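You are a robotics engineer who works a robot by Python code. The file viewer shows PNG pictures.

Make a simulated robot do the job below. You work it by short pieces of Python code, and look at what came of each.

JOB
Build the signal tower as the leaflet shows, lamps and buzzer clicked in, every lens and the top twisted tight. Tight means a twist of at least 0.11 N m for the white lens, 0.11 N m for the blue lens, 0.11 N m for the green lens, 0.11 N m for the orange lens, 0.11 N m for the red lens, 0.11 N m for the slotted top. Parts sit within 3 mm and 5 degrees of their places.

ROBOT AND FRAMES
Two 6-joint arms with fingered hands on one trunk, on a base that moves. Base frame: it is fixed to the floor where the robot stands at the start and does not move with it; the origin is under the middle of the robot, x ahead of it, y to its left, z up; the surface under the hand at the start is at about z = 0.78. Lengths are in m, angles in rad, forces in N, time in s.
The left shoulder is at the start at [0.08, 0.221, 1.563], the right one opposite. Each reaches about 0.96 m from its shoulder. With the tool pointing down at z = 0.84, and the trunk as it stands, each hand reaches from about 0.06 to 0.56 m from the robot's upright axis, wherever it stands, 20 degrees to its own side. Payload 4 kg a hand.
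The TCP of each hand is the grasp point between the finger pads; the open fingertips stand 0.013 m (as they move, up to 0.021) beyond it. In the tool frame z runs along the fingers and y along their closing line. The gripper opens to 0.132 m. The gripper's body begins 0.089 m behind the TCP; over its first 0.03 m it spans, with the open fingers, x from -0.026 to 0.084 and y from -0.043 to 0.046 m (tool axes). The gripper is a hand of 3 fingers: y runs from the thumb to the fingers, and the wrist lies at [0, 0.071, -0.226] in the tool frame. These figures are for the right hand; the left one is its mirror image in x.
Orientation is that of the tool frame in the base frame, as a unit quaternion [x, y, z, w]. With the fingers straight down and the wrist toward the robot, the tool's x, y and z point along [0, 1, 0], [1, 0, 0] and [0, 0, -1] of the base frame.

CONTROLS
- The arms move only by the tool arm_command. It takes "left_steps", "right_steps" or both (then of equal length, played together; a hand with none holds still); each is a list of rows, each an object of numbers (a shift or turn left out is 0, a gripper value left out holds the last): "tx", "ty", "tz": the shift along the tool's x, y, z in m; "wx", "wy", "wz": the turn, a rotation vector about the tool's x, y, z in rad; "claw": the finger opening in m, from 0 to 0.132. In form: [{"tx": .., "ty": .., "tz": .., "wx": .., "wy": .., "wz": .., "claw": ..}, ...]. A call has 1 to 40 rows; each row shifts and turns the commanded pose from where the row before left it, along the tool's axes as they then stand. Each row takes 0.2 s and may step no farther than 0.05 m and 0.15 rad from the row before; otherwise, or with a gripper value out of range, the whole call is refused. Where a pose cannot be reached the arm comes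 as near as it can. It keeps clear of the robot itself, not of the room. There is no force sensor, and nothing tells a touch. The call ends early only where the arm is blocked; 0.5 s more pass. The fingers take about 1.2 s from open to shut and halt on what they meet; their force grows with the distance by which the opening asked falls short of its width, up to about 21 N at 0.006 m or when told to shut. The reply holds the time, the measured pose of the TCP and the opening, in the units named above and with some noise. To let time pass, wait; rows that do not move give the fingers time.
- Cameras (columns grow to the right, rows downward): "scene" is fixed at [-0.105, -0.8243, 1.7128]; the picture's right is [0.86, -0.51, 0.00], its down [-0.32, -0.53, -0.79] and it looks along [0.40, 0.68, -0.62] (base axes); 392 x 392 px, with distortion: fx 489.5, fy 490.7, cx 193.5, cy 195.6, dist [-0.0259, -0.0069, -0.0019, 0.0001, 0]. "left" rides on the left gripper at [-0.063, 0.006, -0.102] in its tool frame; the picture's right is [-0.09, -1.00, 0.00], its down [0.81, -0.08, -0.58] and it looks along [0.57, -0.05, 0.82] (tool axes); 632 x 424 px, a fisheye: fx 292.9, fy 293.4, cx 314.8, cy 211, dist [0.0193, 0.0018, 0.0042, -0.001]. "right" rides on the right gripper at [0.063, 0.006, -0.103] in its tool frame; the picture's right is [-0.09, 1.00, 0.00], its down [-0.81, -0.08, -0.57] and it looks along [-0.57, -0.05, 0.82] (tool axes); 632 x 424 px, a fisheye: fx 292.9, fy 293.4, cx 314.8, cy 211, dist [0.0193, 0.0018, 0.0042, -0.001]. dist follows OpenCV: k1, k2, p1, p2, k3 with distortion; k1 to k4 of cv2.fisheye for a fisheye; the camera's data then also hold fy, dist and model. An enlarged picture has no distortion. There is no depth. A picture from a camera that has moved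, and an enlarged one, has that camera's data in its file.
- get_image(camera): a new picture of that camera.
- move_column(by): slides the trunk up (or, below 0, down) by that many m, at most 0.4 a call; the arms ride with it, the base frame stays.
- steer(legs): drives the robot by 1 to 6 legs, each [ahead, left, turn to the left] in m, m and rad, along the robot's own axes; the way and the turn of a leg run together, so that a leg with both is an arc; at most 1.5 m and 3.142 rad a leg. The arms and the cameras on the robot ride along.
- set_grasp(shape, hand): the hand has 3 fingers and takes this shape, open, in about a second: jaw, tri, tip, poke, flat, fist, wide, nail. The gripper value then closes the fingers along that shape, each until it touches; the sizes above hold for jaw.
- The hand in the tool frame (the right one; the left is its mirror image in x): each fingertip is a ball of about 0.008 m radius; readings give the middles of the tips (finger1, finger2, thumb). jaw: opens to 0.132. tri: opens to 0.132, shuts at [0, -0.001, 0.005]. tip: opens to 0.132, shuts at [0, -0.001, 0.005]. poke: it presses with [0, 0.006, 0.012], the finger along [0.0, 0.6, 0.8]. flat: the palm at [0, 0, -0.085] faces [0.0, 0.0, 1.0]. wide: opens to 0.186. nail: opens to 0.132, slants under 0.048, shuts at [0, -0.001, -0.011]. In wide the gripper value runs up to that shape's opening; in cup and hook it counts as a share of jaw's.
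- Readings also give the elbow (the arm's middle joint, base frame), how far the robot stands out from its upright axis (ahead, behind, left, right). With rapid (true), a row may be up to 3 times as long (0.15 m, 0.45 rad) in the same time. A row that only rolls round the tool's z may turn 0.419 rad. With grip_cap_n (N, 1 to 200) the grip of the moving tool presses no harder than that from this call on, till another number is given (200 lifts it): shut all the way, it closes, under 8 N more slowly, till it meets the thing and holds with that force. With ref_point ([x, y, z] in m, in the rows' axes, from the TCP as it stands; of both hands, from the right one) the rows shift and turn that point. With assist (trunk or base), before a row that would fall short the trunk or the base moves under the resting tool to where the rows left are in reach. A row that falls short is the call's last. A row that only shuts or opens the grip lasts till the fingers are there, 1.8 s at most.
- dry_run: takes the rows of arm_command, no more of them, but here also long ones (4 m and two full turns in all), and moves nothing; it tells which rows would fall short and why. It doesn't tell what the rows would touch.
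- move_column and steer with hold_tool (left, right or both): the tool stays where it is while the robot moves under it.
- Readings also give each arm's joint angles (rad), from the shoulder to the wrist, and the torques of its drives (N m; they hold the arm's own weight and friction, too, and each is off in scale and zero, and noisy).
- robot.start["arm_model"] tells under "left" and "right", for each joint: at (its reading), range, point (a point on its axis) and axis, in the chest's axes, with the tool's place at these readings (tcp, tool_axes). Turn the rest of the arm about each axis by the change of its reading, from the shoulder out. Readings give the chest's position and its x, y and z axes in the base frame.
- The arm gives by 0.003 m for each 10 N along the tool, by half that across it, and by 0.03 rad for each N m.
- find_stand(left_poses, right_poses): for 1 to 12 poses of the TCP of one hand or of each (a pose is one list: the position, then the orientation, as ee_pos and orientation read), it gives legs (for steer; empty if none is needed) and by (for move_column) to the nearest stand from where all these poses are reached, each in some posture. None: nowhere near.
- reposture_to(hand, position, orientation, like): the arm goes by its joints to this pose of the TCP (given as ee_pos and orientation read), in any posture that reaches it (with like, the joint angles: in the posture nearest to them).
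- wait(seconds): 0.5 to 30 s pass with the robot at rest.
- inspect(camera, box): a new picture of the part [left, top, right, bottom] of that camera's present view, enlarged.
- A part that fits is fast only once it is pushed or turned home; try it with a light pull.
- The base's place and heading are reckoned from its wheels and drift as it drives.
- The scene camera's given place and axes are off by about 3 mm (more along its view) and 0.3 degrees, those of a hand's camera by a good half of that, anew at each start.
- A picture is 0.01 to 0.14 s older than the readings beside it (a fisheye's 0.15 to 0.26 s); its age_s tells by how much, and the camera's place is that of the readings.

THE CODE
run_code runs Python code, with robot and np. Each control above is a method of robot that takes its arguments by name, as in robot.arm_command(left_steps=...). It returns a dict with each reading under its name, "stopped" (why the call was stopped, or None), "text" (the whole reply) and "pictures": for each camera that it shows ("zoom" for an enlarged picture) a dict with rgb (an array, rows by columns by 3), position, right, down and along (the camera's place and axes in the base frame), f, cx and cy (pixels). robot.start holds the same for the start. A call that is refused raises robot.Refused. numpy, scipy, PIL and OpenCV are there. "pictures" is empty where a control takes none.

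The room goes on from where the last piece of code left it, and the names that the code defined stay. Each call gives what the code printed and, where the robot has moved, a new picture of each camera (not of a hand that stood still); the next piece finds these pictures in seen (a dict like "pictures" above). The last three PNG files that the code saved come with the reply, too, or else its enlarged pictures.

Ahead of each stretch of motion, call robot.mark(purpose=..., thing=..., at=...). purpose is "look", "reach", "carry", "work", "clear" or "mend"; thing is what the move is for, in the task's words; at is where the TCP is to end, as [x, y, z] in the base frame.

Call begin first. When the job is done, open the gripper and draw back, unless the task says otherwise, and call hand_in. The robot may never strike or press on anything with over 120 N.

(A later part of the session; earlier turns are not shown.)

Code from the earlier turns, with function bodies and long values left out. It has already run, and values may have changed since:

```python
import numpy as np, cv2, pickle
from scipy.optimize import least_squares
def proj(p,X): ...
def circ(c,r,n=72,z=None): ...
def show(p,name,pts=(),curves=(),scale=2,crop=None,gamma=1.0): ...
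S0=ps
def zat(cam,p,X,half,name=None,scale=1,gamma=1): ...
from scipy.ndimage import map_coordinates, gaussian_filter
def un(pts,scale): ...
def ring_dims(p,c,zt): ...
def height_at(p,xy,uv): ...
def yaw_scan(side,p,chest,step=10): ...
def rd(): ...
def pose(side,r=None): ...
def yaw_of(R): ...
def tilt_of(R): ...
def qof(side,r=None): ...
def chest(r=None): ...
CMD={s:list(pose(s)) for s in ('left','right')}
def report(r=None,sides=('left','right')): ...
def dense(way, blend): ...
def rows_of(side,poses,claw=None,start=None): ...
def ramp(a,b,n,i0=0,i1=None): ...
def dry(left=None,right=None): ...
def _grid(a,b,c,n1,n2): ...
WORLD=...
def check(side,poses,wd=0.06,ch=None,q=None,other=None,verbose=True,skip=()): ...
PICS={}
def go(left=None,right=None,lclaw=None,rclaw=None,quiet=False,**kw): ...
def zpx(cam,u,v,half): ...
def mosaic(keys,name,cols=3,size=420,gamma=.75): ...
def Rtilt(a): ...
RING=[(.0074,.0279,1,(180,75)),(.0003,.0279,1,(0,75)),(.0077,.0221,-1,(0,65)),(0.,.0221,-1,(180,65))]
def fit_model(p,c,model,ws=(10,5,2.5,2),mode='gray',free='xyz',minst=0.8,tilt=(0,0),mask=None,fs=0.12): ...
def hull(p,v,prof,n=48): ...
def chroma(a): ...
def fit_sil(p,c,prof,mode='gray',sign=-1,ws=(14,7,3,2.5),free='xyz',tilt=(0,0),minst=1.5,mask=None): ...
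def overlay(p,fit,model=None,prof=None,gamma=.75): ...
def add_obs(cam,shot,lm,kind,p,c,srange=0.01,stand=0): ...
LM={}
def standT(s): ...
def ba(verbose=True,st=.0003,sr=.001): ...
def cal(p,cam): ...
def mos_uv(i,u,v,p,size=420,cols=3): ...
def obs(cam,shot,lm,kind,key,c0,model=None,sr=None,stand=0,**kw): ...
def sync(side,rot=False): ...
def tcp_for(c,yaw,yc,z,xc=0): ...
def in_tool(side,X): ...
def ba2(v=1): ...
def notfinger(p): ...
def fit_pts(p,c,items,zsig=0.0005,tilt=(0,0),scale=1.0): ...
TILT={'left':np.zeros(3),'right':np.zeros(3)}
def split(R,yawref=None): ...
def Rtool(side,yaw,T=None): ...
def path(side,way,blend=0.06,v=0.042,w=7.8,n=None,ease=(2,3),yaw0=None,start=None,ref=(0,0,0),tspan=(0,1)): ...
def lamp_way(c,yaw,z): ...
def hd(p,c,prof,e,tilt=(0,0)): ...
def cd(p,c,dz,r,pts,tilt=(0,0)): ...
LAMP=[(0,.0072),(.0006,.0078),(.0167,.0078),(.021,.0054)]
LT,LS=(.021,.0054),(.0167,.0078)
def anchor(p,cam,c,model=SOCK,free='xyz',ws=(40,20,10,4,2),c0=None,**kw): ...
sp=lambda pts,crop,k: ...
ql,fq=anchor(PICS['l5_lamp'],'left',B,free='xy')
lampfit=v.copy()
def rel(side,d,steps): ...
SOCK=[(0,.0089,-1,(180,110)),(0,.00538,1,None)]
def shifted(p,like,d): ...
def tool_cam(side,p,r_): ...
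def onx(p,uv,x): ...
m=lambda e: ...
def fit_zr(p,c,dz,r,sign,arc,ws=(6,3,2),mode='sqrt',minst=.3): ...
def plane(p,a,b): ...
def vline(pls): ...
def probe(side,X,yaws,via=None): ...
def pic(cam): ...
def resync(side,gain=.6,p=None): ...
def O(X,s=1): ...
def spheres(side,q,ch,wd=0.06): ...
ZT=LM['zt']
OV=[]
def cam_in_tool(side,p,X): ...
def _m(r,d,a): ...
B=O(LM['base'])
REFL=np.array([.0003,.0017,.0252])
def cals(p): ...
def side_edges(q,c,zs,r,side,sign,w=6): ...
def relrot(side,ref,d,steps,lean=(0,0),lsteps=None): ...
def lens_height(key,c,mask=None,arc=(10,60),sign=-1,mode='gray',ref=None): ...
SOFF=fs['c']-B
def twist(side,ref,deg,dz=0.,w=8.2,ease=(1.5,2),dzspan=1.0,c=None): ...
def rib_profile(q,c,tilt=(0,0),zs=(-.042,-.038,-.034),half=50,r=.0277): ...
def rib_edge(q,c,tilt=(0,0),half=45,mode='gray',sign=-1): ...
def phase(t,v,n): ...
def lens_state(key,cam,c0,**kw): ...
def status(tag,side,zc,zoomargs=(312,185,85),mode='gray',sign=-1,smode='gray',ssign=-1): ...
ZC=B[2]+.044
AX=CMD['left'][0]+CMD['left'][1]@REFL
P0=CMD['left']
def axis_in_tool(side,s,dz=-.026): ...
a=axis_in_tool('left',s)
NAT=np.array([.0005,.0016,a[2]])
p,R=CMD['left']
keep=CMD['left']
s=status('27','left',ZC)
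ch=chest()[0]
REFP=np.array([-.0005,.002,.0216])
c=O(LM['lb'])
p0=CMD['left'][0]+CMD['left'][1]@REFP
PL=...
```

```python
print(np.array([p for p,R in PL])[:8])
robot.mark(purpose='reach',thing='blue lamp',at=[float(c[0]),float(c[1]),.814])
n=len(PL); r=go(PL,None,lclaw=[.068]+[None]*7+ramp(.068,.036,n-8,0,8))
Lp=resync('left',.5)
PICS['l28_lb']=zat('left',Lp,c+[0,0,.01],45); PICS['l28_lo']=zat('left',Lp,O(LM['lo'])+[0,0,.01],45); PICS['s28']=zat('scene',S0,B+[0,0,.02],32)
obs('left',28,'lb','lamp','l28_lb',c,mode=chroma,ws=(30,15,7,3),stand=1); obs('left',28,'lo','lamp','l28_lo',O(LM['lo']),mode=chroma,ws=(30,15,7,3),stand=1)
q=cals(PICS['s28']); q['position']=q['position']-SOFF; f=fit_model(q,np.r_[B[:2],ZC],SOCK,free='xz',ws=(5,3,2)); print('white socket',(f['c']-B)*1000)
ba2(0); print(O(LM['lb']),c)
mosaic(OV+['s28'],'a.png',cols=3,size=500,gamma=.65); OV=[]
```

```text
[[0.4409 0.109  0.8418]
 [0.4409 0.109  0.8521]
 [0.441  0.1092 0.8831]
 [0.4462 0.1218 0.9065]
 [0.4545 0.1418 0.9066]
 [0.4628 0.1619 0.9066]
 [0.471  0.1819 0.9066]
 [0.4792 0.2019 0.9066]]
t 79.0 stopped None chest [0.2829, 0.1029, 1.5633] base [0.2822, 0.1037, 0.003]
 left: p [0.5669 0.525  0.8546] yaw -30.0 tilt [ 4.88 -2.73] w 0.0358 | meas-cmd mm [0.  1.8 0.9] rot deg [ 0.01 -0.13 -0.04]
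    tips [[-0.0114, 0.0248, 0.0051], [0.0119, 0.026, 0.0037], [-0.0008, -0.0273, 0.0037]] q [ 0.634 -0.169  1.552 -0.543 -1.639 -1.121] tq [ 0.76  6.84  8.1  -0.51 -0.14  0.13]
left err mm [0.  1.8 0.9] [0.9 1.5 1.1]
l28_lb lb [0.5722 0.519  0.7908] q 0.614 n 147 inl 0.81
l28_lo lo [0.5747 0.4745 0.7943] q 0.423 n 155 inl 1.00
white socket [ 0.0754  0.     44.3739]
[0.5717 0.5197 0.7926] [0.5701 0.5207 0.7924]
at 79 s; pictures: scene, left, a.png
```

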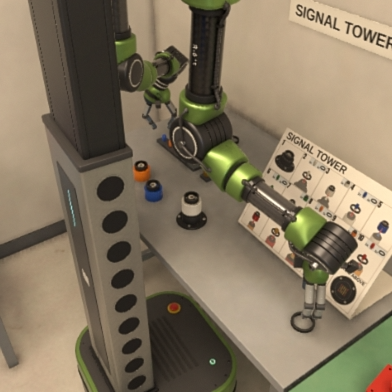

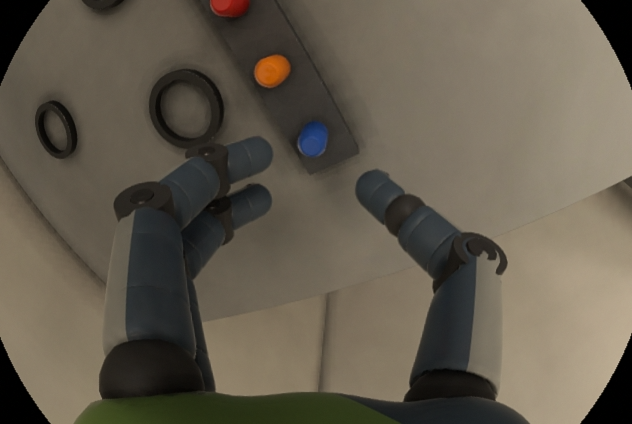

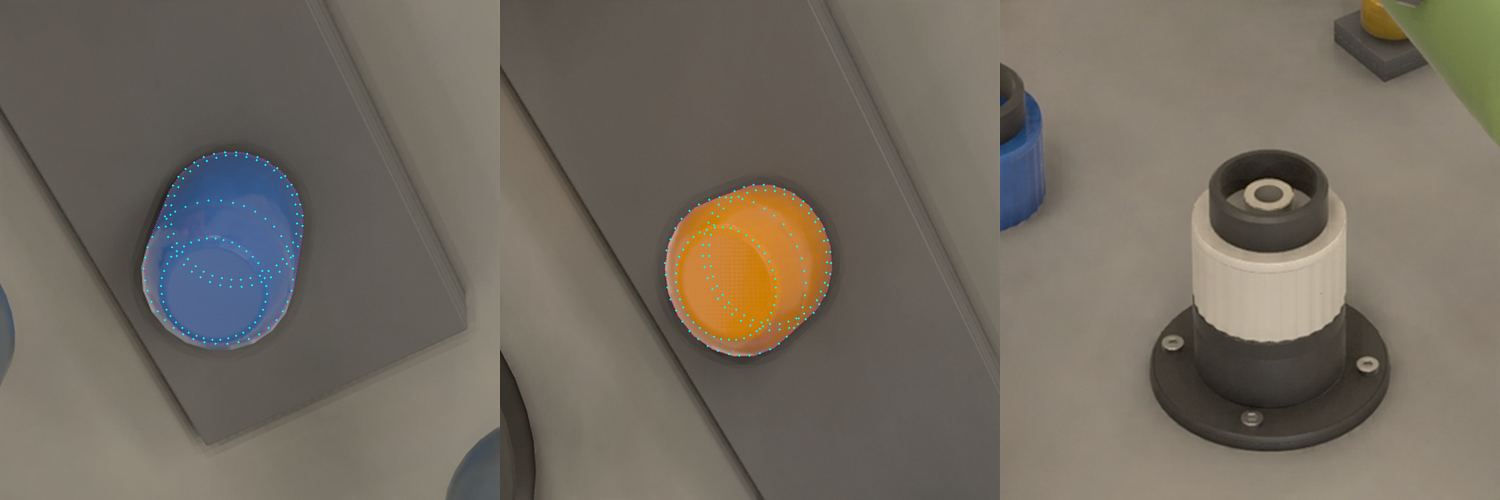

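```python
def vmax(a): return a.max(2)+.5*chroma(a)
c=O(LM['lb'])
PL=path('left',[(c[0],c[1],c[2]+.015,-30),(c[0],c[1],c[2],-30)],v=.016,blend=.008,ref=REFP); check('left',PL,.036)
robot.mark(purpose='reach',thing='blue lamp',at=list(map(float,PL[-1][0])))
r=go(PL,None,grip_cap_n=15)
PICS['l29']=zpx('left',310,168,42); q29=cal(PICS['l29'],'left')
f29=fit_sil(q29,c,LAMP,mode=vmax,free='xy',ws=(40,20,8,4)); g29=fit_sil(q29,f29['c'],LAMP,mode=vmax,free='xyz',ws=(8,4))
print('lamp in tool',cam_in_tool('left',q29,f29['c'])*1000,cam_in_tool('left',q29,g29['c'])*1000,f29['q'],g29['q'],g29['inl'])
mosaic([overlay(q29,g29,prof=LAMP)],'a.png',cols=1,size=800)
```

```text
left: n=6 ikerr 0.0000 margin 0.371 (5, 0) maxdq 0.05 qend [ 0.62 -0.12  1.37 -0.54 -1.54 -1.04] {'lr': (0.051, 'finger', 5), 'lo': (0.008, 'finger', 4), 'lb': (0.01, 'finger', 5)}
t 80.6 stopped None chest [0.283, 0.103, 1.5633] base [0.2822, 0.1037, 0.003]
 left: p [0.5693 0.522  0.8132] yaw -30.2 tilt [ 4.97 -2.68] w 0.0358 | meas-cmd mm [ 0.8 -0.2 -0.8] rot deg [ 0.08 -0.23 -0.19]
    tips [[-0.0114, 0.0248, 0.0051], [0.0119, 0.026, 0.0037], [-0.0008, -0.0273, 0.0037]] q [ 0.625 -0.129  1.386 -0.539 -1.534 -1.051] tq [ 0.83  7.81  7.79 -0.49 -0.13  0.15]
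lamp in tool [-1.3844  2.2499 20.9292] [-1.8996  2.2971 19.6411] 0.574252121787822 0.5714958871020599 0.7770700636942676
at 81 s; pictures: scene, left, a.png
```

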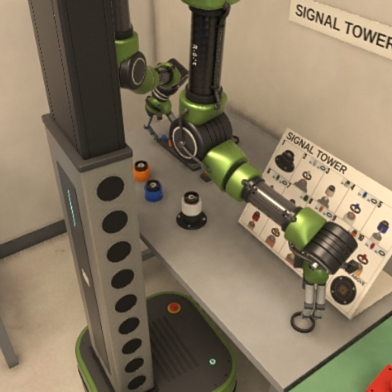

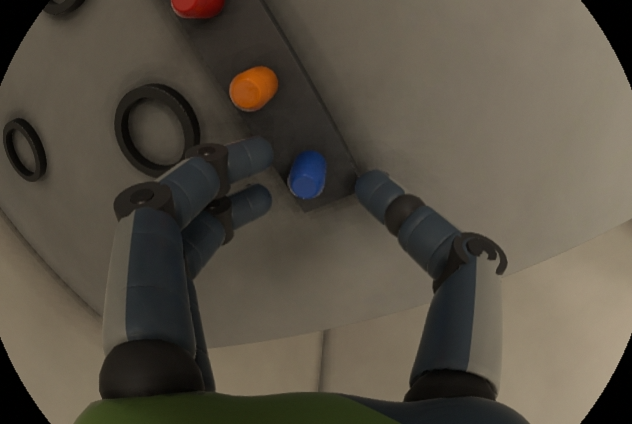

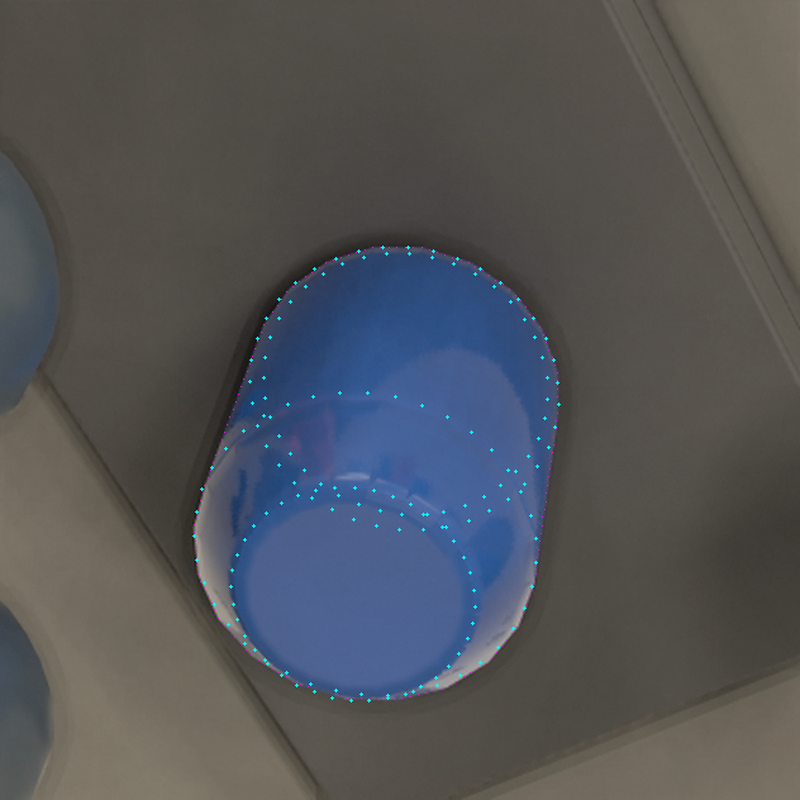

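```python
p,R=CMD['left']; PL=[(p+R@np.array([-.0009,.0002,0])+[0,0,.0009],R)]
TILT['right']=np.array([np.radians(-.6),0,0]); REFR=np.array([0,.0004,.0045]); cr=O(LM['rB'])
PR=path('right',[(cr[0],cr[1],.815,-125),(cr[0],cr[1],.7922-.0045,-125)],blend=.015,ref=REFR,v=.02,ease=(2,4)); check('right',PR,.064)
n=len(PR)
robot.mark(purpose='reach',thing='blue lamp (left hand) and second ring (right hand)',at=list(map(float,PL[-1][0])))
r=go(PL,PR,lclaw=[None,.026,.016,.006,0.0])
PICS['l30']=zpx('left',310,168,42); PICS['r30']=zpx('right',317,172,100)
q=cal(PICS['r30'],'right'); f=fit_model(q,cr,RING,ws=(25,12,4,2)); print('ring in tool',cam_in_tool('right',q,f['c'])*1000,f['q'],f['inl'])
q=cal(PICS['r12'],'right'); f=fit_model(q,[.404,-.2429,.7784],RING,ws=(25,12,4,2)); print('(last time)',cam_in_tool('right',q,f['c'])*1000)
mosaic(['l30','r30'],'a.png',cols=2,size=800)
```

```text
right: n=7 ikerr 0.0000 margin 0.187 (5, 0) maxdq 0.07 qend [ 1.32 -0.14  1.32  0.5  -1.65  0.78] {}
t 82.4 stopped None chest [0.2837, 0.1021, 1.5628] base [0.2822, 0.1037, 0.003]
 left: p [0.569  0.5224 0.814 ] yaw -30.2 tilt [ 5.03 -2.78] w 0.0077 | meas-cmd mm [ 0.8  1.1 -0.9] rot deg [-0.02 -0.29 -0.19]
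    tips [[-0.0111, 0.0101, 0.005], [0.0119, 0.0099, 0.005], [-0.0001, -0.0108, 0.0036]] q [ 0.621 -0.133  1.393 -0.539 -1.538 -1.049] tq [ 0.88  6.71  8.4  -0.64 -0.23  0.07]
 right: p [ 0.4692 -0.338   0.7943] yaw -125.0 tilt [-0.21 -0.29] w 0.0657 | meas-cmd mm [0.4 1.5 2.1] rot deg [ 0.2  -0.13 -0.02]
    tips [[0.0126, 0.0413, 0.0045], [-0.0122, 0.0407, 0.0048], [0.0001, -0.0417, 0.0044]] q [ 1.326 -0.143  1.319  0.503 -1.662  0.773] tq [ 0.68  3.06  6.23  0.19 -0.16 -0.05]
ring in tool [ 1.0945  0.5466 14.6427] 0.05637449566739047 0.9908675799086758
(last time) [ 1.3423  0.8938 15.8676]
at 82 s; pictures: scene, right, left, a.png
```

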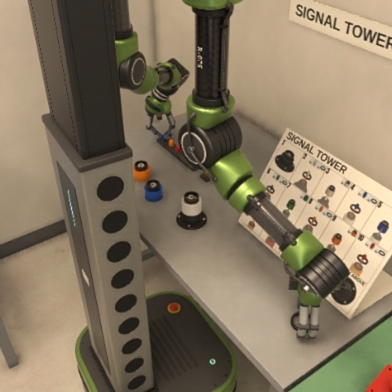

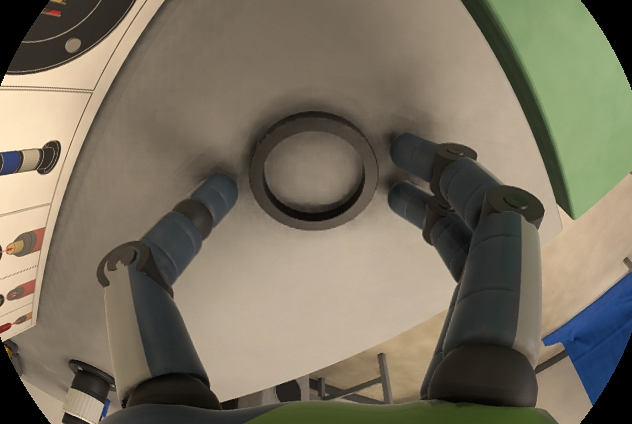

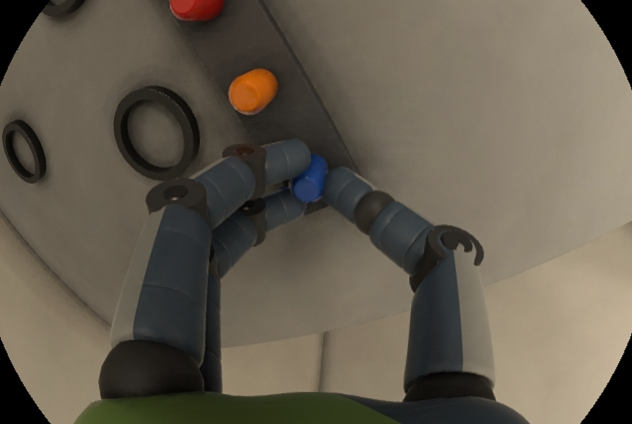

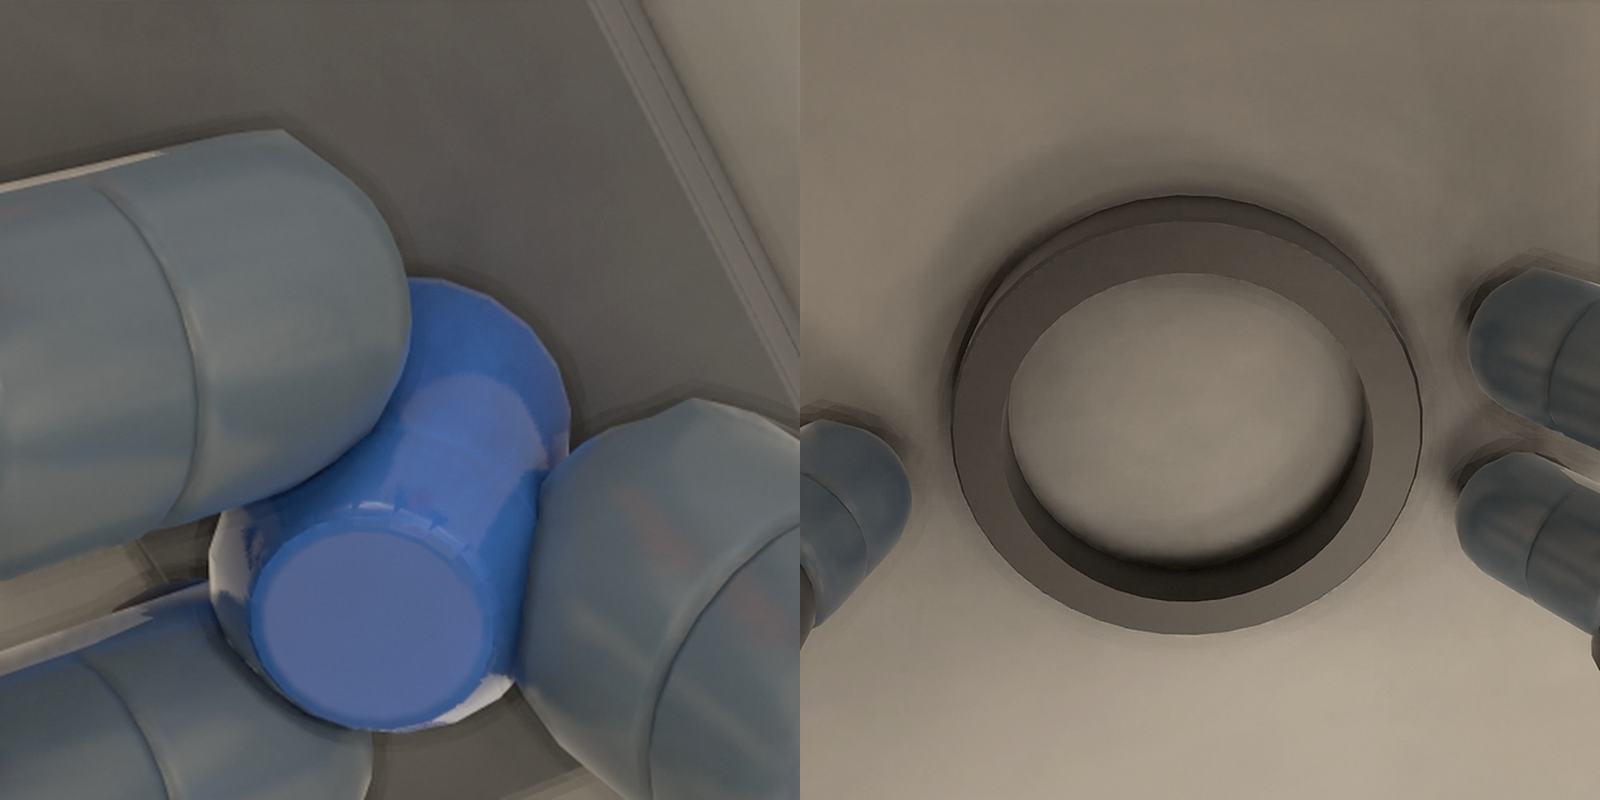

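```python
lib8 = r'''
def edge_rgb(p,uv,nrm,w):
    s=np.arange(-w,w+.01,.25); P=uv[:,None,:]+s[None,:,None]*nrm[:,None,:]; T=np.stack([-nrm[:,1],nrm[:,0]],1); D=0
    if '_g' not in p: p['_g']=[gaussian_filter(16*np.sqrt(p['rgb'][...,k].astype(float)),.8) for k in range(3)]
    for g in p['_g']:
        v=sum(map_coordinates(g,[(P+o*T[:,None,:])[...,1],(P+o*T[:,None,:])[...,0]],order=1,mode='nearest') for o in (-1.5,0,1.5))/3
        D=D+gaussian_filter(np.gradient(v,.25,axis=1),(0,1.5))**2
    D=np.sqrt(D); i=D.argmax(1); return uv+s[i][:,None]*nrm,D.max(1),(i>1)&(i<len(s)-2)
def sil_pts(p,v,prof,n=160):
    uv,H=hull(p,v,prof); V=uv[H.vertices]; V=np.vstack([V,V[:1]]); s=np.r_[0,np.cumsum(np.linalg.norm(np.diff(V,axis=0),axis=1))]
    t=np.linspace(0,s[-1],n,endpoint=False); I=lambda t:np.stack([np.interp(t%s[-1],s,V[:,k]) for k in (0,1)],1)
    P=I(t); T=I(t+2)-I(t-2); T/=np.linalg.norm(T,axis=1)[:,None]; N=np.stack([T[:,1],-T[:,0]],1); N*=np.sign((N*(P-P.mean(0))).sum(1))[:,None]; return P,N
def cir_pts(p,v,dz,r,n=60):
    C=lambda rr:proj(p,circ([0,0,dz],rr,n)@Rtilt(v[3:]).T+v[:3]); P=C(r); T=np.roll(P,-1,0)-np.roll(P,1,0); T/=np.linalg.norm(T,axis=1)[:,None]; return P,np.stack([T[:,1],-T[:,0]],1)
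def fit_part(p,v,prof,circles=(),ws=(6,4,3),zsig=None,mask=None,minst=2.5,cminst=1.0):
    v=np.array(v,float); z0=v[2]
    for w in ws:
        P,N=sil_pts(p,v,prof); e,st,ok=edge_rgb(p,P,N,w); e=e[ok&(st>minst)]
        if mask is not None: e=e[mask(e)]
        Ec=[]
        for dz,r in circles:
            P,N=cir_pts(p,v,dz,r); x,st,ok=edge_rgb(p,P,N,w); Ec.append(x[ok&(st>cminst)])
        def f(u):
            out=[hd(p,u[:3],prof,e,u[3:])]+[cd(p,u[:3],dz,r,x,u[3:]) for (dz,r),x in zip(circles,Ec) if len(x)]
            if zsig: out.append(np.full(100,(u[2]-z0)/zsig*.02))
            return np.concatenate(out)
        s=least_squares(f,v,x_scale=[1e-3]*3+[.03]*2,loss='cauchy',f_scale=.08); v=s.x
    return dict(c=v[:3].copy(),tilt=v[3:].copy(),q=float(np.median(np.abs(s.fun))),n=len(e),E=[e]+Ec,inl=float((np.abs(s.fun)<.15).mean()))
def man_fit(p,c,items,sil,prof,zsig=.001,tilt=(0,0)):
    def f(u): return np.r_[np.concatenate([cd(p,u[:3],dz,r,x,u[3:]) for dz,r,x in items]),hd(p,u[:3],prof,sil,u[3:]),(u[2]-c[2])/zsig*.1]
    s=least_squares(f,np.r_[c,tilt],x_scale=[1e-3]*3+[.03]*2); return dict(c=s.x[:3],tilt=s.x[3:],q=float(np.abs(s.fun).max()),E=[])
def part_in_tool(side,q,f):
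    a=cam_in_tool(side,q,f['c']); b=cam_in_tool(side,q,f['c']+Rtilt(f['tilt'])@[0,0,.1]); ax=(b-a)/.1
    return a,ax     # ax points up (about -z of the tool)
def tilt_for(ax):
    """tool tilt that makes this axis upright"""
    return -np.cross([0,0,-1.],ax)
'''
open('lib8.py','w').write(lib8); exec(lib8)
k=800/632; q30=cal(PICS['l30'],'left'); c0=CMD['left'][0]+CMD['left'][1]@[-.0005,.002,.0205]
m=man_fit(q30,c0,[LT+(un([(251,628),(497,630),(372,518)],k),)],un([(420,277),(470,288),(520,315),(556,358),(571,405),(570,450),(385,732),(330,722),(440,720),(500,695),(209,560),(220,512)],k),LAMP)
f=fit_part(q30,np.r_[m['c'],m['tilt']],LAMP,[LT])
for x in (m,f): a,ax=part_in_tool('left',q30,x); print(a*1000,np.degrees(ax[:2]),np.degrees(x['tilt']),x['q'])
# the same fit on the untouched lamp and on the white lamp measured in two views
g=fit_part(q29,np.r_[g29['c'],0,0],LAMP,[LT]); print('untouched',part_in_tool('left',q29,g)[0]*1000,np.degrees(g['tilt'])@CMD['left'][1][:2,:2],g['q'])
qw=cal(PICS['l5_lamp'],'left'); qw['position']=qw['position']-(fq['c']-LM['base'])
print('white two-view',part_in_tool('left',qw,dict(c=lampfit[:3],tilt=lampfit[3:5])))
gw_=fit_part(qw,lampfit[:5],LAMP,[LT],ws=(8,5,3)); print('white one view',part_in_tool('left',qw,gw_),gw_['q'])
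mosaic([overlay(q30,f,prof=LAMP),overlay(qw,gw_,prof=LAMP)],'a.png',cols=2,size=800)
```

```text
[-1.1418  1.5949 18.0233] [-0.7226  5.0934] [-0.909  -0.3866] 0.1875747704999986
[-1.2115  1.7378 17.8275] [-0.9928  4.8831] [-1.2274 -0.5136] 0.04391649890475505
untouched [-1.8979  2.2869 19.7783] [ 0.1637 -0.0205] 0.024130871549253533
white two-view (array([-0.001 ,  0.0035,  0.0174]), array([-0.0126,  0.1036, -0.9945]))
white one view (array([-0.0029,  0.0038,  0.0146]), array([ 0.0106,  0.0699, -0.9975])) 0.04737597346005009
at 82 s; pictures: a.png
```

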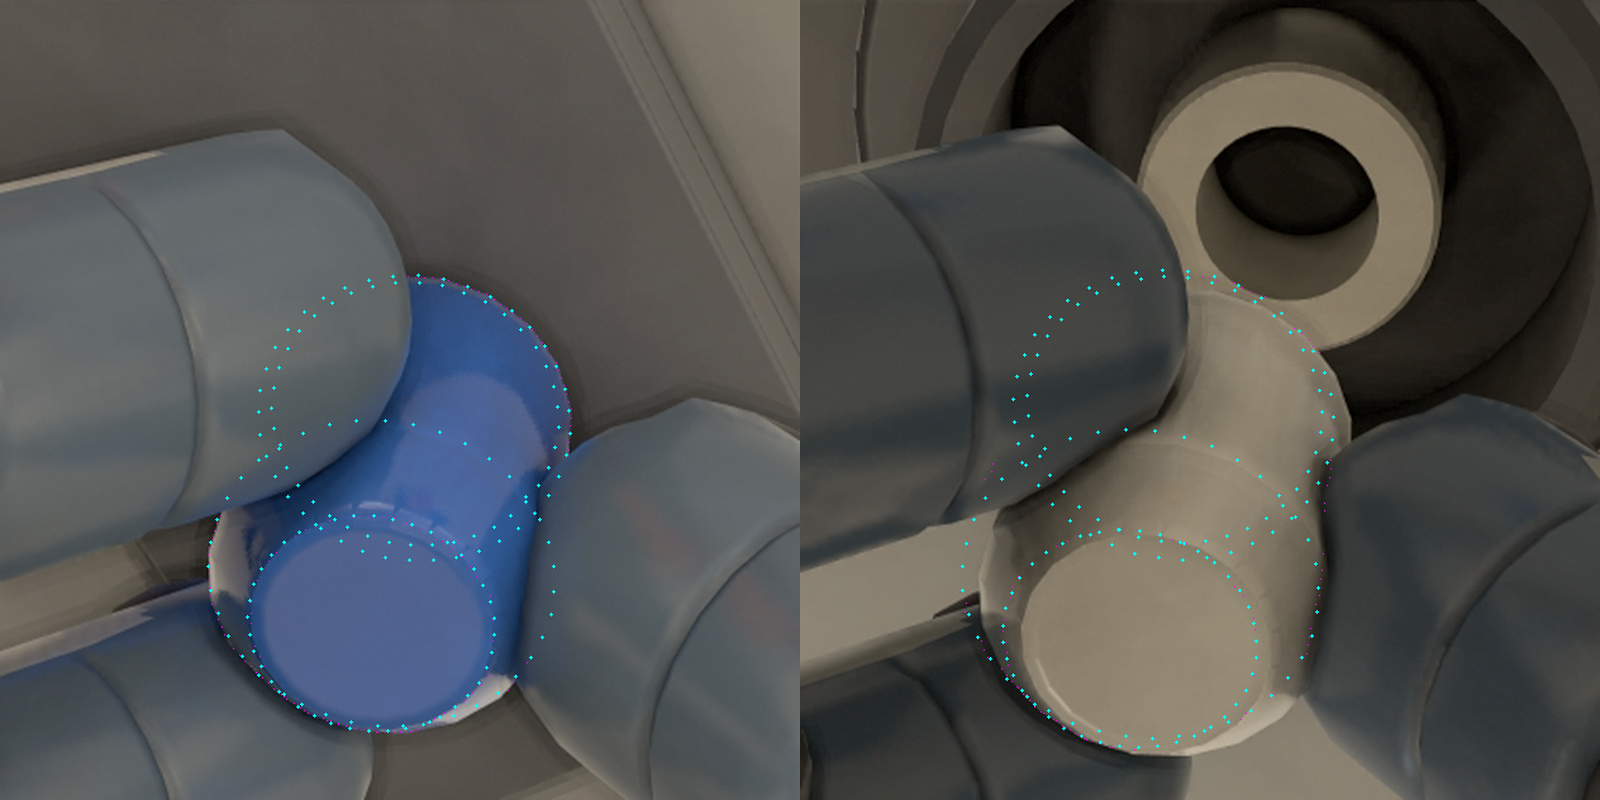

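```python
REFP=np.array([-.0008,.0017,.0195]); TILT['left']=tilt_for(np.array([-.012,.088,-1.]))
SZ=B[2]+.0444; p0=CMD['left'][0]+CMD['left'][1]@REFP
PL=path('left',[(p0[0],p0[1],.85,-32),(.50,.30,.895,-108),(B[0],B[1],.905,-167),(B[0],B[1],SZ+.026,-170)],blend=[.03,.12,.02],ref=REFP,w=8.2,ease=(4,3))
check('left',PL,.01,skip=('lb',)); print(np.array([p for p,R in PL[:5]]))
robot.mark(purpose='carry',thing='blue lamp (the right hand grips the second ring)',at=list(map(float,PL[-1][0])))
r=go(PL,[tuple(CMD['right'])],rclaw=[0.0])
resync('left',.4)
PICS['l31']=zpx('left',310,168,42); PICS['s31']=zat('scene',S0,[B[0],B[1],SZ+.01],32); PICS['r31']=zpx('right',317,172,100)
show(PICS['l31'],'b.png',scale=1.5,gamma=.8); show(PICS['s31'],'a.png',crop=(150,110,250,250),scale=7,gamma=.7); show(PICS['r31'],'c.png',scale=1.2,gamma=.7)
```

```text
left: n=22 ikerr 0.0000 margin 0.363 (5, 2) maxdq 0.18 qend [-1.43 -0.41  1.9  -0.61 -1.54 -1.5 ] {'lr': (0.056, 'finger', 0), 'lo': (0.011, 'finger', 0), 'tower': (0.025, 'finger', 21)}
[[0.5682 0.5213 0.8199]
 [0.5682 0.5213 0.8352]
 [0.5675 0.5187 0.8602]
 [0.5618 0.5004 0.8736]
 [0.5548 0.4779 0.8783]]
t 87.5 stopped None chest [0.2828, 0.1023, 1.5636] base [0.2822, 0.1037, 0.003]
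 left: p [0.4394 0.1111 0.9084] yaw -170.1 tilt [-4.94 -0.18] w 0.0078 | meas-cmd mm [-2.1  0.8 -0.1] rot deg [ 0.01 -0.14 -0.1 ]
    tips [[-0.0122, 0.0088, 0.0042], [0.0126, 0.009, 0.0052], [-0.0001, -0.0108, 0.0036]] q [-1.45  -0.407  1.897 -0.611 -1.546 -1.487] tq [ 0.84  0.36  8.65 -0.55 -0.09  0.03]
 right: p [ 0.4705 -0.3393  0.7941] yaw -125.0 tilt [-0.36 -0.37] w 0.0494 | meas-cmd mm [1.7 0.2 1.9] rot deg [ 0.12  0.01 -0.02]
    tips [[0.0114, 0.03, 0.0052], [-0.0118, 0.0304, 0.0052], [-0.0001, -0.0337, 0.0038]] q [ 1.326 -0.143  1.319  0.501 -1.662  0.773] tq [ 0.41  2.27  5.89  0.27 -0.21 -0.06]
left err mm [-2.1  0.8 -0.1] [-2.1  0.6  0.4]
at 88 s; pictures: scene, right, left, b.png, a.png, c.png
```

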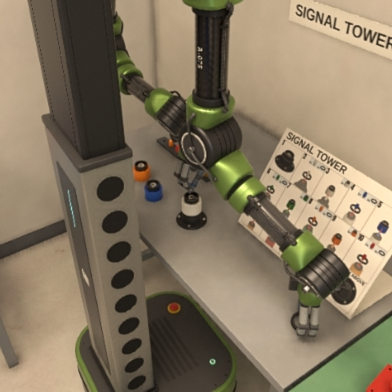

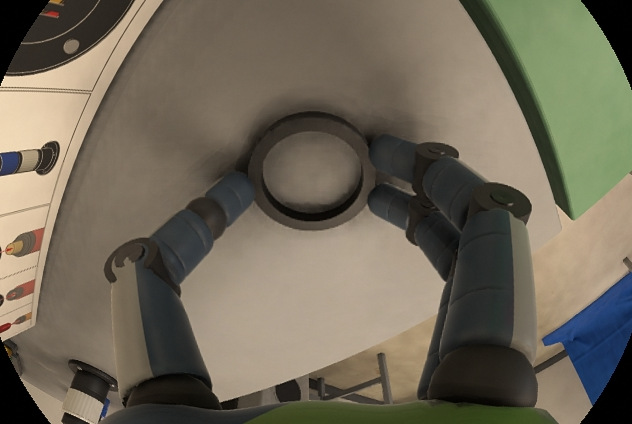

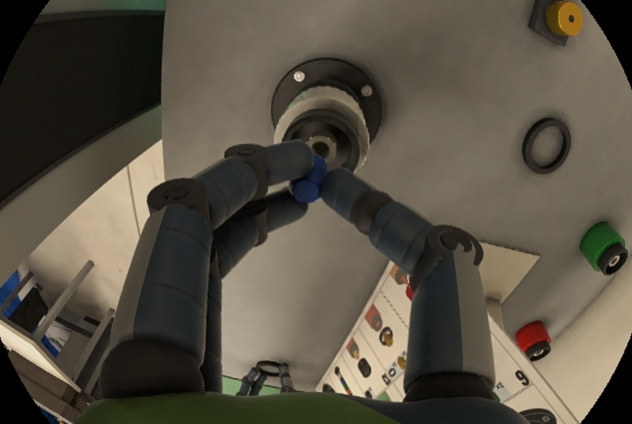

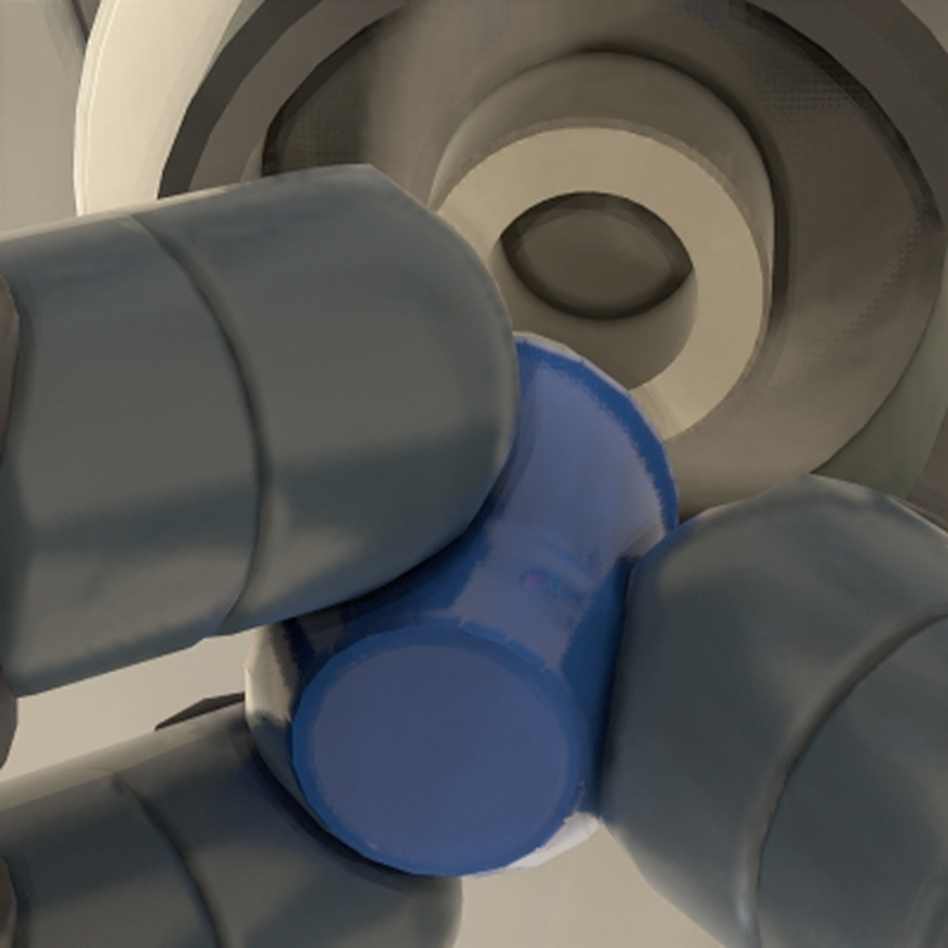

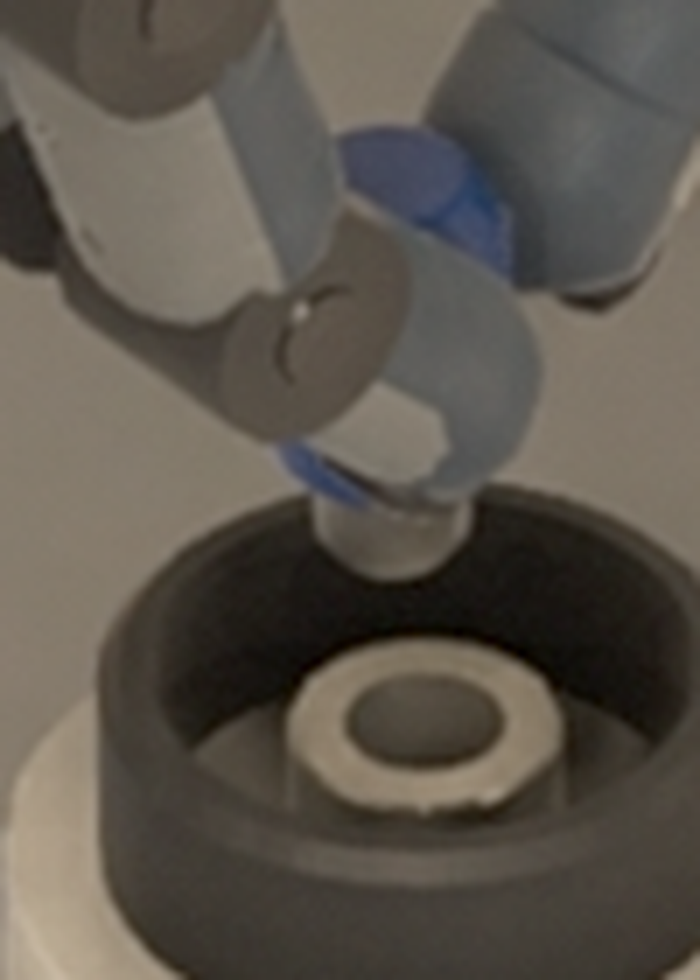

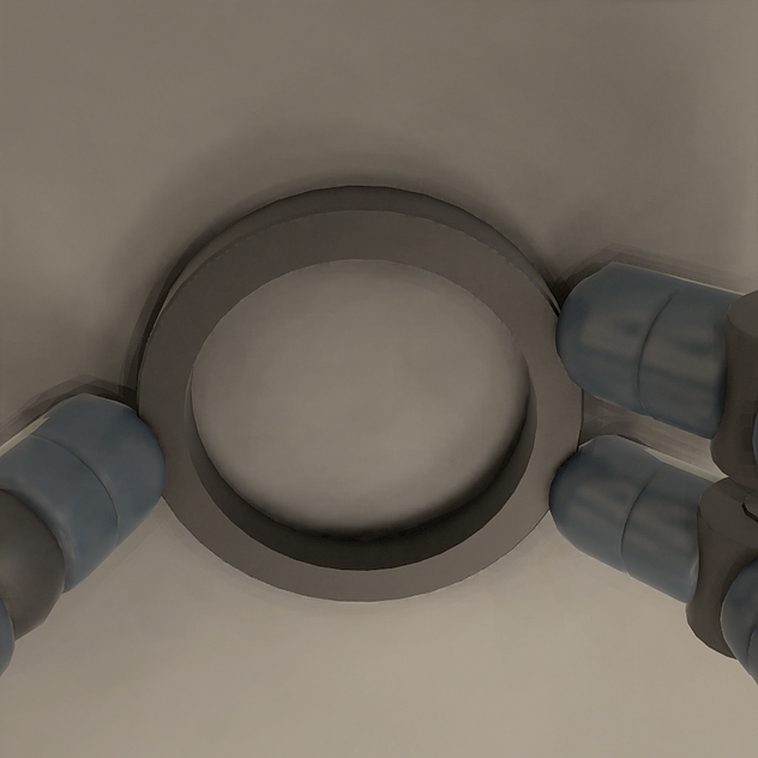

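```python
def lamp_two_view(hkey,skey,side,S,top,sil,ssil,pin,prof=None,LT_=None,c0=None,hmodel=None):
    prof=prof or LAMP; LT_=LT_ or LT
    q=cal(PICS[hkey],side); f=fit_model(q,S,hmodel or [(0,.00537,0,(15,80)),(0,.0089,0,(60,55))],free='xy',ws=(40,20,10,4,2),mode='sqrt',minst=.3) if hmodel is None or isinstance(hmodel,list) else hmodel
    q['position']=q['position']+(S-f['c']); print('hand anchor',((f['c']-S)*1000).round(2),round(f['q'],3),f['n'],round(f['inl'],2))
    s_=cals(PICS[skey]); g=fit_model(s_,S,SOCK,free='xy',ws=(5,3,2)); s_['position']=s_['position']+(S-g['c']); print('scene anchor',((g['c']-S)*1000).round(2),round(g['inl'],2))
    PINP=[(0,.0051),(-.0082,.0051),(-.0092,.0041)]
    def F(v):
        c,t=v[:3],v[3:5]; return np.r_[cd(q,c,*LT_,top,t),hd(q,c,prof,sil,t),hd(s_,c,prof,ssil,t)-.1,1.5*hd(s_,c,PINP,pin,t)]
    s=least_squares(F,np.r_[S+[0,0,.026],0,0],x_scale=[1e-3]*3+[.03]*2); v=s.x; print('res',s.fun.round(2))
    tip=v[:3]+Rtilt(v[3:])@[0,0,-.0092]; ft=dict(c=v[:3],tilt=v[3:],E=[])
    print('bottom',((v[:3]-S)*1000).round(2),'tip',((tip-S)*1000).round(2),'lean',np.degrees(v[3:]).round(2),'in tool',part_in_tool(side,q,ft))
    return ft,tip,q,s_,f
def man_sock(hkey,side,S,hole,outer,scale):
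    q=cal(PICS[hkey],side); hole=un(hole,scale); outer=un(outer,scale)
    s=least_squares(lambda v:np.r_[cd(q,np.r_[v,S[2]],0,.00537,hole),cd(q,np.r_[v,S[2]],0,.0084,outer)],S[:2],x_scale=1e-3)
    return dict(c=np.r_[s.x,S[2]],q=np.abs(s.fun).max(),n=len(s.fun),inl=1,tilt=np.zeros(2),E=[])
S_=np.r_[B[:2],SZ]
ms=man_sock('l31','left',S_,[(590,191),(530,210),(500,245),(660,218),(690,262),(696,305),(670,365)],[(585,127),(490,158),(700,172),(755,255),(758,320),(715,405)],1.5); print(ms['c']-S_,ms['q'])
ft,tip,q,s_,fa=lamp_two_view('l31','s31','left',S_,un([(293,745),(585,750),(435,620),(330,662),(545,665)],1.5),un([(520,332),(570,346),(625,385),(665,445),(678,500),(450,877),(390,868),(540,858),(590,830),(246,700),(250,645)],1.5),
    sp([(390,125),(345,133),(445,138),(513,225),(514,270),(280,455),(320,495)],(150,110),7),sp([(392,581),(315,525),(472,520),(340,562),(445,562)],(150,110),7),hmodel=ms)
mosaic([overlay(q,ft,prof=LAMP),overlay(q,dict(c=S_,tilt=np.zeros(2),E=[]),[(0,.00537),(0,.0084),(.005,.0179)])],'a.png',cols=2,size=700)
```

```text
[ 0.001  -0.0008  0.    ] 0.21233333226788365
hand anchor [ 0.99 -0.76  0.  ] 0.212 13 1
scene anchor [ 0.64 -0.74  0.  ] 0.96
res [ 0.14  0.3   0.38  0.04  0.46  0.37  0.33  0.11 -0.13 -0.23  0.25  0.32
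  0.32  0.23  0.52  0.39 -0.08 -0.14  0.02  0.26  0.26 -0.11  0.4   0.13
 -0.04  0.05 -0.27 -0.21]
bottom [-2.19  0.16 24.83] tip [-1.91  0.45 15.64] lean [-1.76 -1.85] in tool (array([0.0005, 0.001 , 0.021 ]), array([ 0.015 ,  0.1208, -0.9926]))
at 88 s; pictures: a.png
```

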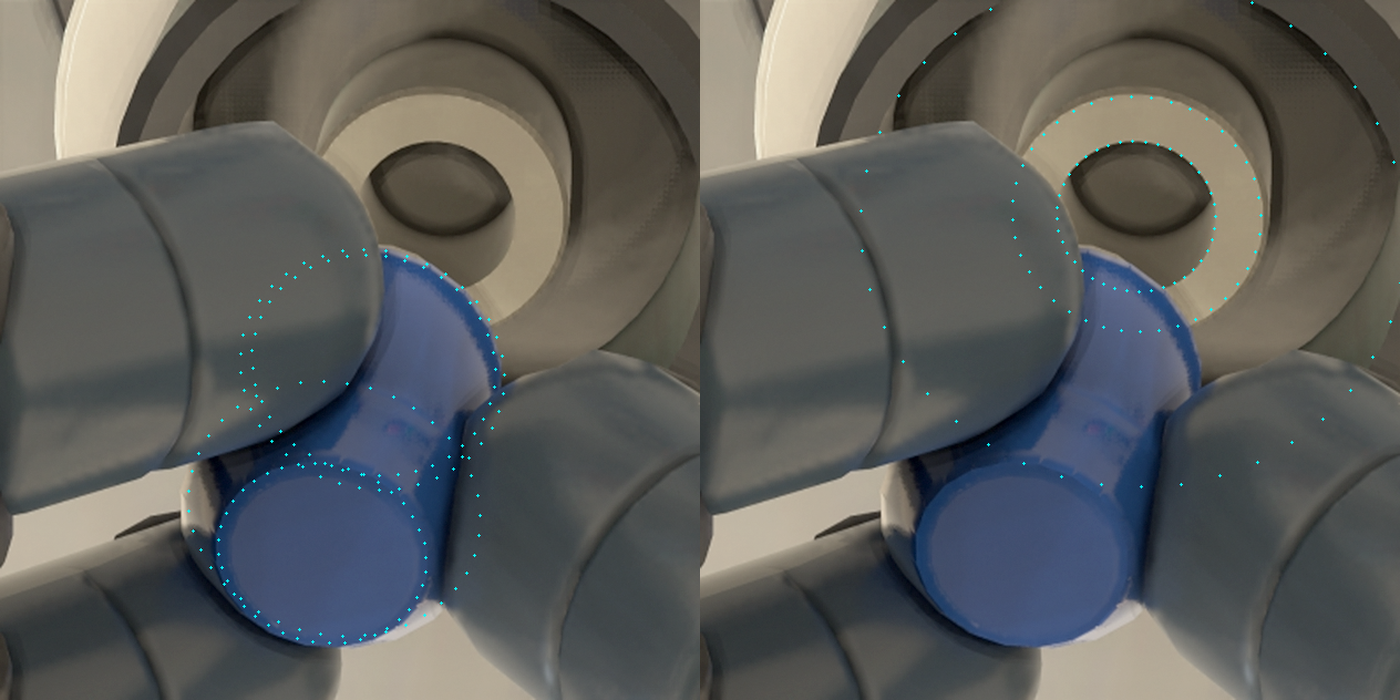

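```python
top=un([(293,745),(585,750),(435,620),(330,662),(545,665)],1.5); sil=un([(520,332),(570,346),(625,385),(665,445),(678,500),(450,877),(390,868),(540,858),(590,830),(246,700),(250,645)],1.5)
ssil=sp([(390,125),(345,133),(445,138),(513,225),(514,270),(280,455),(320,495)],(150,110),7); pin=sp([(392,581),(315,525),(472,520),(340,562),(445,562)],(150,110),7)
def F(v):
    c,t=v[:3],v[3:5]; r,rt,zt_,Lp=v[5:9]; prof=[(0,r-.0006),(.0006,r),(zt_-.0043,r),(zt_,rt)]
    return np.r_[cd(q,c,zt_,rt,top,t),hd(q,c,prof,sil,t),hd(s_,c,prof,ssil,t)-.05,1.5*hd(s_,c,[(0,.0051),(-Lp+.001,.0051),(-Lp,.0041)],pin,t),(Lp-.0092)*300,(zt_-.021)*200]
s=least_squares(F,np.r_[ft['c'],ft['tilt'],.008,.0056,.021,.0092],x_scale=[1e-3]*3+[.03]*2+[1e-3]*4); v=s.x; print(s.fun.round(2),v[5:])
tip=v[:3]+Rtilt(v[3:5])@[0,0,-v[8]]; print('bottom',((v[:3]-S_)*1000).round(2),'tip',((tip-S_)*1000).round(2),'lean',np.degrees(v[3:5]).round(2),part_in_tool('left',q,dict(c=v[:3],tilt=v[3:5])))
ft=dict(c=v[:3],tilt=v[3:5],E=[])
```

```text
[-0.05 -0.01  0.07 -0.18  0.11  0.26  0.24  0.06 -0.17 -0.3   0.03  0.11
  0.04 -0.05  0.2   0.08 -0.02 -0.1  -0.01  0.   -0.01 -0.43  0.06  0.22
 -0.04  0.05 -0.18 -0.12 -0.16  0.  ] [0.0081 0.0056 0.021  0.0087]
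bottom [-2.34 -0.14 24.7 ] tip [-2.16  0.02 16.04] lean [-1.2  -1.09] (array([0.0008, 0.0012, 0.0211]), array([ 0.0036,  0.109 , -0.994 ]))
at 88 s; pictures: none, as the robot has not moved
```

```python
LAMP=[(0,.0074),(.0006,.008),(.0167,.008),(.021,.0056)]; LT=(.021,.0056)
REFT=np.array([.0008,.0002,.030])
PL=relrot('left',REFT,[.0021,-.0001,-.020],[(.6,.6,.15),(1,1,.45),(1,1,.7),(1,1,.88),(1,1,1)],lean=(1.1,1.0))
robot.mark(purpose='carry',thing='blue lamp: into the white lens\'s socket',at=list(map(float,PL[-1][0])))
r=go(PL,None)
def lamp_view(tag,S,anch,prof=None):
    prof=prof or LAMP
    PICS['s'+tag]=zat('scene',S0,[S[0],S[1],S[2]+.01],32); PICS['h'+tag]=zpx('left',310,168,42)
    q=shifted(PICS['s'+tag],anch,[0,0,0]); u,v=proj(q,S+[0,0,.01])[0]
    show(q,'b.png',curves=[circ(S+[0,0,prof[-1][0]],prof[-1][1],30),circ(S+[0,0,.005],.0179,50)],crop=(int(u-52),int(v-62),int(u+52),int(v+55)),scale=7,gamma=.7)
    mosaic(['h'+tag],'a.png',cols=1,size=700); return q
qq=lamp_view('32',S_,s_)
```

```text
t 89.0 stopped None chest [0.2828, 0.1023, 1.5636] base [0.2822, 0.1037, 0.003]
 left: p [0.4436 0.1108 0.8873] yaw -170.3 tilt [-6.07 -1.16] w 0.0079 | meas-cmd mm [ 0.3 -0.2 -1.2] rot deg [-0.   -0.11 -0.29]
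    tips [[-0.0122, 0.0088, 0.0042], [0.0126, 0.009, 0.0052], [-0.0001, -0.0108, 0.0036]] q [-1.415 -0.405  1.84  -0.595 -1.466 -1.477] tq [ 1.2   1.3   8.44 -0.71 -0.08  0.02]
at 89 s; pictures: scene, left, b.png, a.png
```

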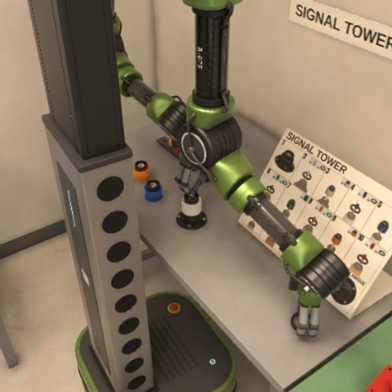

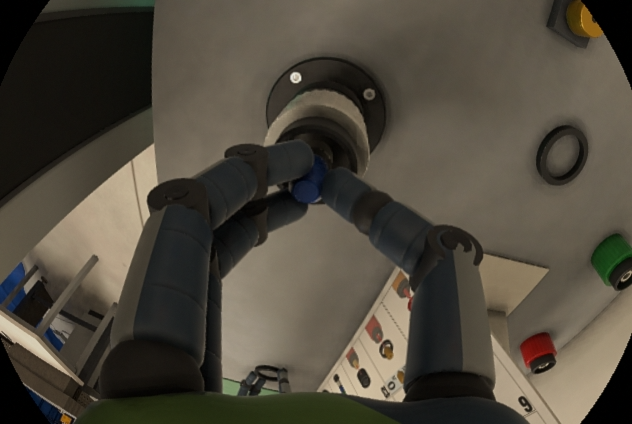

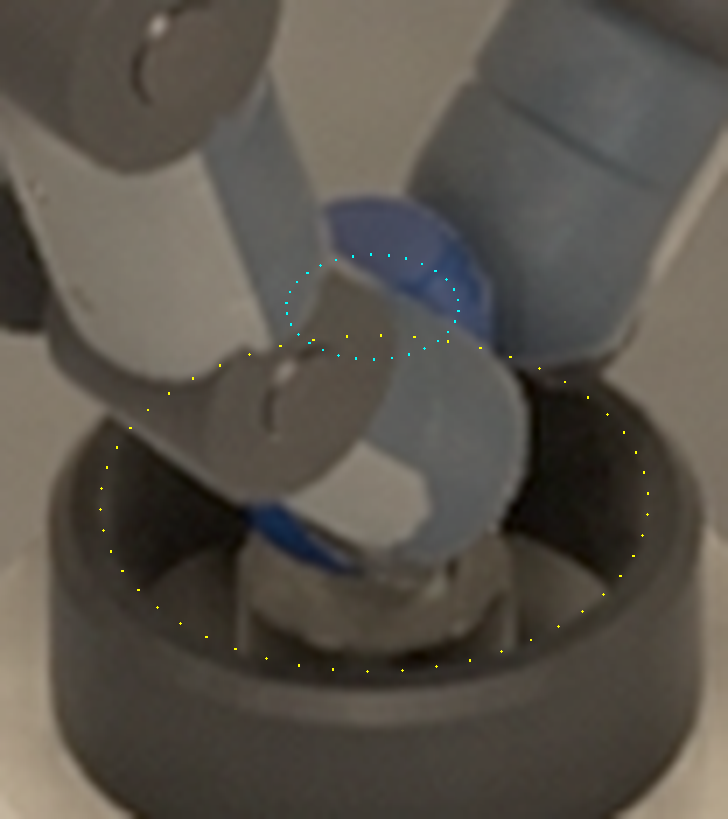

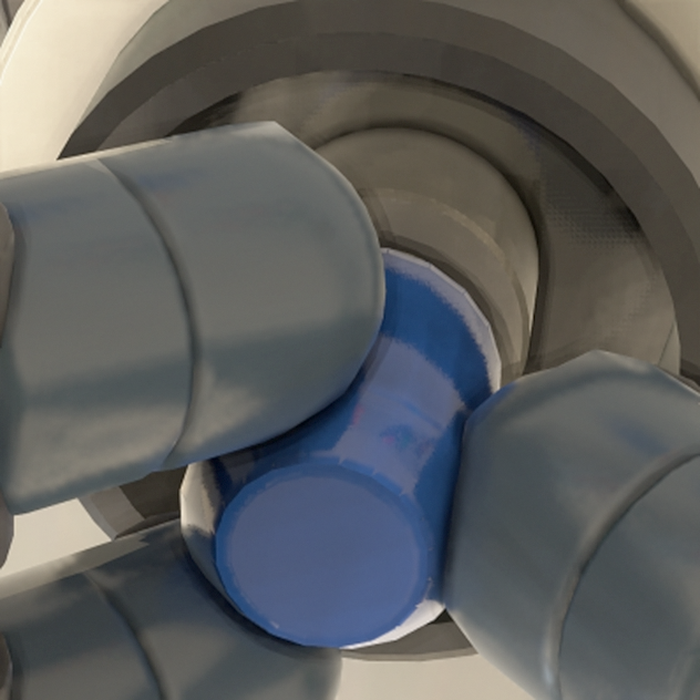

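```python
PL=rel('left',[0,0,-.0112],[(0,0,.25),(0,0,.5),(0,0,.72),(0,0,.9),(0,0,1)])
robot.mark(purpose='work',thing='blue lamp: press it home',at=list(map(float,PL[-1][0])))
r=go(PL,None,grip_cap_n=20); qq=lamp_view('33',S_,s_)
```

```text
t 90.3 stopped None chest [0.2829, 0.1039, 1.5628] base [0.2822, 0.1037, 0.003]
 left: p [0.4419 0.1117 0.8815] yaw -170.2 tilt [-5.98 -1.25] w 0.0085 | meas-cmd mm [-1.4  0.7  4.2] rot deg [-0.07 -0.19 -0.12]
    tips [[-0.0122, 0.0088, 0.0042], [0.0122, 0.0091, 0.0042], [0.0006, -0.0106, 0.0014]] q [-1.412 -0.4    1.815 -0.597 -1.45  -1.468] tq [ 1.31 -0.18  2.67 -0.07  0.69  0.41]
at 90 s; pictures: scene, left, b.png, a.png
```

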